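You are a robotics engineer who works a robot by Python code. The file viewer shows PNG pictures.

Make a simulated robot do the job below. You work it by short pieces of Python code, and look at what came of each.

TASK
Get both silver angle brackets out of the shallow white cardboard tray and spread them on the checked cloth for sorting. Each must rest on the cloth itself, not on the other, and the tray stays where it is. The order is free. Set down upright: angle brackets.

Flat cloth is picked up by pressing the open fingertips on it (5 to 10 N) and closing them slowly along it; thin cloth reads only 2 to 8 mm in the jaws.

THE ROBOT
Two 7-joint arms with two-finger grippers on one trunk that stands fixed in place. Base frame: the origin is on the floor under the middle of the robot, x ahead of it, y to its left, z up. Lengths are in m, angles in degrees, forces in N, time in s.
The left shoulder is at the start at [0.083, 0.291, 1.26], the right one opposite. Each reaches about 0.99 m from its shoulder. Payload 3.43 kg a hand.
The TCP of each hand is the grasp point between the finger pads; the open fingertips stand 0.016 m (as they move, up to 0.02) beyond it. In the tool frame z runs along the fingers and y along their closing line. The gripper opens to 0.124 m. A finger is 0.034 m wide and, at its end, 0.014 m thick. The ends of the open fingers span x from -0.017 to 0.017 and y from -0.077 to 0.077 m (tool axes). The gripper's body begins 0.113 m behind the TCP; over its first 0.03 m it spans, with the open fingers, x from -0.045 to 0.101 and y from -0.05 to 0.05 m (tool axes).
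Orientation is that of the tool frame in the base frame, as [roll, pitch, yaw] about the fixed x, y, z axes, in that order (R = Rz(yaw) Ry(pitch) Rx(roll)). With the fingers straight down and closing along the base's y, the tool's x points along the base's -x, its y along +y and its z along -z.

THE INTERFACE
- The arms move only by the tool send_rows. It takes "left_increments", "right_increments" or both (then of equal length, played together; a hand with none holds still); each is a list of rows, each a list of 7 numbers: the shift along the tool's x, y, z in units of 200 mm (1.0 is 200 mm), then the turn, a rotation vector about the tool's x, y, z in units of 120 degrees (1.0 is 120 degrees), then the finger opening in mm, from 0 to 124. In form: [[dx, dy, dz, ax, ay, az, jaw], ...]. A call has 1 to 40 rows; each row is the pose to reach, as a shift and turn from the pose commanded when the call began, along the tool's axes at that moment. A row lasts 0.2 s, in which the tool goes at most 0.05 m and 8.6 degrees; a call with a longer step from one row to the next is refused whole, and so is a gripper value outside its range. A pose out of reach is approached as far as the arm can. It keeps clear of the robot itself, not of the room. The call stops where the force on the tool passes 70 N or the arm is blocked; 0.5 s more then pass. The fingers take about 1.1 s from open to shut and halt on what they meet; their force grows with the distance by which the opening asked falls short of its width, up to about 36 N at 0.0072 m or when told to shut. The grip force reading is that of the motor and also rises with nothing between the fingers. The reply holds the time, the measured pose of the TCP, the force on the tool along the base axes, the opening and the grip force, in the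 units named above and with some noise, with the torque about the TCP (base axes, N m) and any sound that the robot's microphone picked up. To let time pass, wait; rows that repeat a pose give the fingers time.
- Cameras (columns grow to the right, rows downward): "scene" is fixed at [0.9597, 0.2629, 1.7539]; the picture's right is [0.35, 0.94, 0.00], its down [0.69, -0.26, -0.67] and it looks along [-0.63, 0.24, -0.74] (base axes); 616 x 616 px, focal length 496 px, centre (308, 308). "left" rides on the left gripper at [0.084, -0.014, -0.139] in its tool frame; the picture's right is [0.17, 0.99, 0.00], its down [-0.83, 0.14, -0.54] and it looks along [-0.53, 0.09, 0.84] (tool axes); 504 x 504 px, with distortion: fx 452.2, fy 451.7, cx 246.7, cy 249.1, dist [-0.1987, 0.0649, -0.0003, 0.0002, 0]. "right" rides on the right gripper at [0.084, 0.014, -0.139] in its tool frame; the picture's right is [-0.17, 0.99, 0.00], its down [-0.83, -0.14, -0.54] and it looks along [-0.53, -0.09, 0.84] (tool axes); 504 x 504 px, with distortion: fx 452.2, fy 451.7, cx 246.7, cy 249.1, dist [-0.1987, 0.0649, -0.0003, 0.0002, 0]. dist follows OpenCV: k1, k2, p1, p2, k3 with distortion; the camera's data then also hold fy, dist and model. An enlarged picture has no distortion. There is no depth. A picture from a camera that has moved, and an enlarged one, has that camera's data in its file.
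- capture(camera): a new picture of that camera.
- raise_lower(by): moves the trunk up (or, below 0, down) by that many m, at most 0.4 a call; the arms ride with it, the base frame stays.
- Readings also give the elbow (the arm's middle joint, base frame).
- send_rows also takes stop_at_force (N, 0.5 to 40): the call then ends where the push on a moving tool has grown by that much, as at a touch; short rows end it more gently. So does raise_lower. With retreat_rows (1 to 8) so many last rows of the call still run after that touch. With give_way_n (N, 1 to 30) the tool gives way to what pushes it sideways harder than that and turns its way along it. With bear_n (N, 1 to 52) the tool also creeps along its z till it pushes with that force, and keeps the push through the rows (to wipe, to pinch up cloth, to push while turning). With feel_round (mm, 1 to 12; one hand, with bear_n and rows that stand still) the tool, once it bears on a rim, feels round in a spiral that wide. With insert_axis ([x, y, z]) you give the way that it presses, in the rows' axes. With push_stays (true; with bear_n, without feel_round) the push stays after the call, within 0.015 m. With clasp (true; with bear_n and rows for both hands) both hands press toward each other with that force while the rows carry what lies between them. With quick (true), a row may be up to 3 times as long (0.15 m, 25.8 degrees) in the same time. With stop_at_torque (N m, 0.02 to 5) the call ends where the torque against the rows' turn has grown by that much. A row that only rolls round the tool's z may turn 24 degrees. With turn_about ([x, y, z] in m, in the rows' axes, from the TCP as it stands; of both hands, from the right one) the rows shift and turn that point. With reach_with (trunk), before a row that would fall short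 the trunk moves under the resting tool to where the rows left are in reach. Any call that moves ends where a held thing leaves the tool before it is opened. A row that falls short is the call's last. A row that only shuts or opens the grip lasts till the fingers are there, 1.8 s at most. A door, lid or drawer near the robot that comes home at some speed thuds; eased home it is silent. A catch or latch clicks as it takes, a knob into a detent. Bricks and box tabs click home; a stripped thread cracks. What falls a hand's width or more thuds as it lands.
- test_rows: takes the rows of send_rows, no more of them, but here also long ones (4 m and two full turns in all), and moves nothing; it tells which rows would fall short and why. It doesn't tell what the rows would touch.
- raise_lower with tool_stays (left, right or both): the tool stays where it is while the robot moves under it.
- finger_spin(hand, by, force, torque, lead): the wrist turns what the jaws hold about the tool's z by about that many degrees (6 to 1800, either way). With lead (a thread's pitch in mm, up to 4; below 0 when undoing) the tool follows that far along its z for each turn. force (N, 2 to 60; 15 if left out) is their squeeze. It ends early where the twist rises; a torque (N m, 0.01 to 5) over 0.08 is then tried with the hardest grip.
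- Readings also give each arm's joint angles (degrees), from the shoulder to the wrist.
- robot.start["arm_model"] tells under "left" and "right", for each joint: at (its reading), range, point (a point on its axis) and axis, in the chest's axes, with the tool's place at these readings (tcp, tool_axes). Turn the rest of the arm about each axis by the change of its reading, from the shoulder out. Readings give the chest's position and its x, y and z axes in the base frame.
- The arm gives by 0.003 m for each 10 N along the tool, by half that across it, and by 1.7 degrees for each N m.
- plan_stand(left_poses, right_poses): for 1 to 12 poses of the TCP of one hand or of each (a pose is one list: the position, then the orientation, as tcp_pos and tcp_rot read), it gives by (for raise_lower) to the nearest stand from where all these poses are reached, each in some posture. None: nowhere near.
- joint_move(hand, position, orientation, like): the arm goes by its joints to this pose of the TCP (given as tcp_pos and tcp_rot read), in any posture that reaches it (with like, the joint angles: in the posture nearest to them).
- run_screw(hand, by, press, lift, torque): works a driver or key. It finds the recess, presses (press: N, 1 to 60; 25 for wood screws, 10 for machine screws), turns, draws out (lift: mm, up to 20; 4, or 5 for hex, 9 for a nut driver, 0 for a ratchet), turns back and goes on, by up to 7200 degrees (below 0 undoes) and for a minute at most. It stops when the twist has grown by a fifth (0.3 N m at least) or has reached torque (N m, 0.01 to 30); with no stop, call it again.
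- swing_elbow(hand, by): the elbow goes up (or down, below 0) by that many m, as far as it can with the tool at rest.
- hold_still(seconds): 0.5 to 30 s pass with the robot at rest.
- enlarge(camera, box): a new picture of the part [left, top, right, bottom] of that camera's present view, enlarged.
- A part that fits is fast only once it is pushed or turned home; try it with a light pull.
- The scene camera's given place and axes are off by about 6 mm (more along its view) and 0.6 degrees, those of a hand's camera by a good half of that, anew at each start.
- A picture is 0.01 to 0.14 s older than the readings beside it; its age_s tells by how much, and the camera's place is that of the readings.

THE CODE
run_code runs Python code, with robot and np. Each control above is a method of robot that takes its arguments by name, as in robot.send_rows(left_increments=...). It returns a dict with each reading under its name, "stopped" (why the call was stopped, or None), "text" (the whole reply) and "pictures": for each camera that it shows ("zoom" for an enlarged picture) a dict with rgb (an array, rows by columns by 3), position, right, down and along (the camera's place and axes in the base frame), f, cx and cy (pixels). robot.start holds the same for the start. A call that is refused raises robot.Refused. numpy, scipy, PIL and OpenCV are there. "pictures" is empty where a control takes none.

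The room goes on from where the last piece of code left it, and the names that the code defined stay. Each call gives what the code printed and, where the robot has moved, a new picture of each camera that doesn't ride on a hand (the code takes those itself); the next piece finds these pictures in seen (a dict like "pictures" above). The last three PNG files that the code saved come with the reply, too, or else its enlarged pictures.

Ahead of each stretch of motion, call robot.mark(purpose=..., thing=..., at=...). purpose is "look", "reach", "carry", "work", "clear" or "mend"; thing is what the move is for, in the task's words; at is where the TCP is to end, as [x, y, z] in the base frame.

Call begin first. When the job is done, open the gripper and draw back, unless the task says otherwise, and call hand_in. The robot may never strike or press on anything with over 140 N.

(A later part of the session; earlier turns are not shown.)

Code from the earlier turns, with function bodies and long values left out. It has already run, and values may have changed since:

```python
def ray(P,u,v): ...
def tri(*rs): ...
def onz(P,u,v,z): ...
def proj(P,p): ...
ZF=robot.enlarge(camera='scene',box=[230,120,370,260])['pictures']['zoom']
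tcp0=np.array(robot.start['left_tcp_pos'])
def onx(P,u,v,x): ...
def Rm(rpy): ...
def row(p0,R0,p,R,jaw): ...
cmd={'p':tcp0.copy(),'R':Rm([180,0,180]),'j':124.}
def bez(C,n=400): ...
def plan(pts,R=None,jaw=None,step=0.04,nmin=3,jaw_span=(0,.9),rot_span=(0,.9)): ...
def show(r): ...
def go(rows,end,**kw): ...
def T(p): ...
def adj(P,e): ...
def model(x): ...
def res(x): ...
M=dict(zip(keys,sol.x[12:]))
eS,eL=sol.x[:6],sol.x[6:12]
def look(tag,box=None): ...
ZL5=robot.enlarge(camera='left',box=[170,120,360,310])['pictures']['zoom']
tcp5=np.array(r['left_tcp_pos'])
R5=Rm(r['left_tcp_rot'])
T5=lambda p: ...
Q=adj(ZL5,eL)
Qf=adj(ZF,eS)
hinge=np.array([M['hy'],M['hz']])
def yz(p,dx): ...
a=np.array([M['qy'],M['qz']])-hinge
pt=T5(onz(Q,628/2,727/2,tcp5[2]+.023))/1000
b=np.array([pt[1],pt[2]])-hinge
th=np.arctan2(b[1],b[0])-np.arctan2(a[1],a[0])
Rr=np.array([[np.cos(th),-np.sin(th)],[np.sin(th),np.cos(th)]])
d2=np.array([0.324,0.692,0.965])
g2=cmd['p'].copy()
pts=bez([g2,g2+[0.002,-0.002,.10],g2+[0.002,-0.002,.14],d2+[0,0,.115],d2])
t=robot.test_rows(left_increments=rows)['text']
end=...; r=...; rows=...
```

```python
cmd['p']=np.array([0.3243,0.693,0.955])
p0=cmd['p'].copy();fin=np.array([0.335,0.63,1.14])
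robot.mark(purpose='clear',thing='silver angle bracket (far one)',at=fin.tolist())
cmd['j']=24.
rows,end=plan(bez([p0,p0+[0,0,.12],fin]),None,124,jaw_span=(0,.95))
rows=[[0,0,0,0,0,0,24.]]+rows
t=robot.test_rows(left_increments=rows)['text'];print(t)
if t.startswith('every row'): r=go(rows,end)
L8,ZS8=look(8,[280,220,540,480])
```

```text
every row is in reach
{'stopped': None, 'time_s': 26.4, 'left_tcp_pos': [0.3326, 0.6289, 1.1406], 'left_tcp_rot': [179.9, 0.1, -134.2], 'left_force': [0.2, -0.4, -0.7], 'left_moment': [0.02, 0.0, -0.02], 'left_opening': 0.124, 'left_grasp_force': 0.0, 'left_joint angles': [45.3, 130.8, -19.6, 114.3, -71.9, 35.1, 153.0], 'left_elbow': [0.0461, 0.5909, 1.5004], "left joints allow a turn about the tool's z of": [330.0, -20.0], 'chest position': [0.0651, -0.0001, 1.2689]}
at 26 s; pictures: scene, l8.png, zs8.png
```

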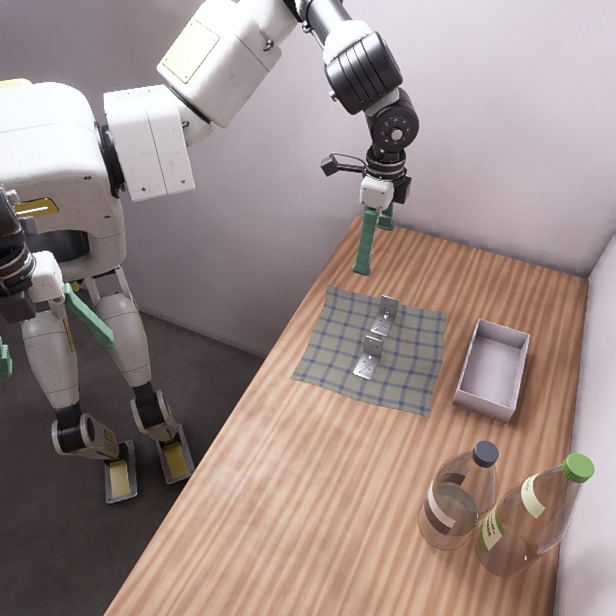

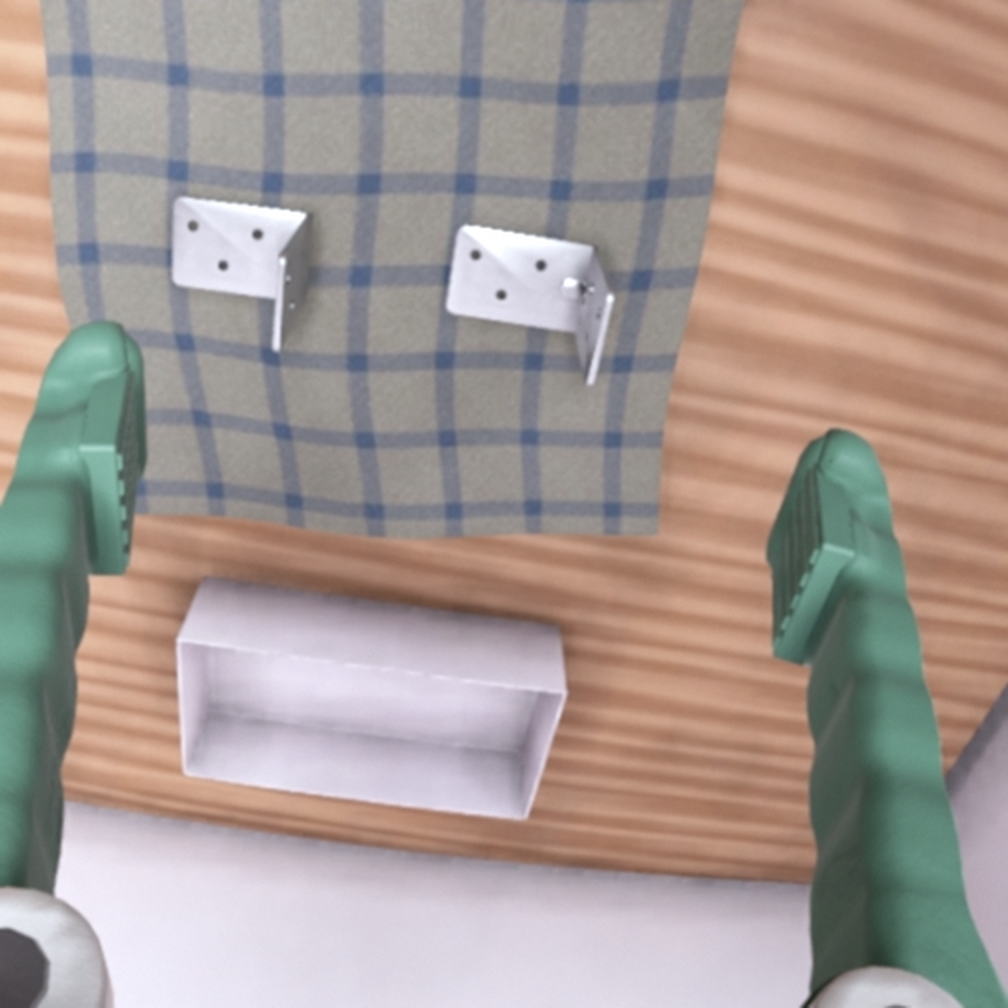

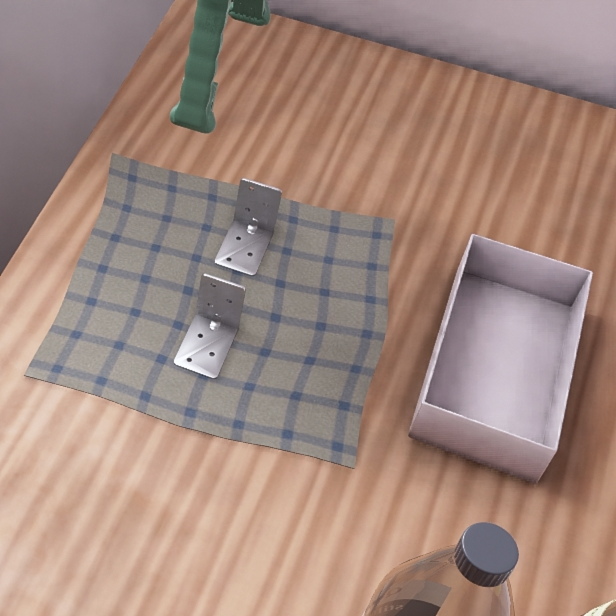

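Request:
hand_in()

```text
Handed in.
```

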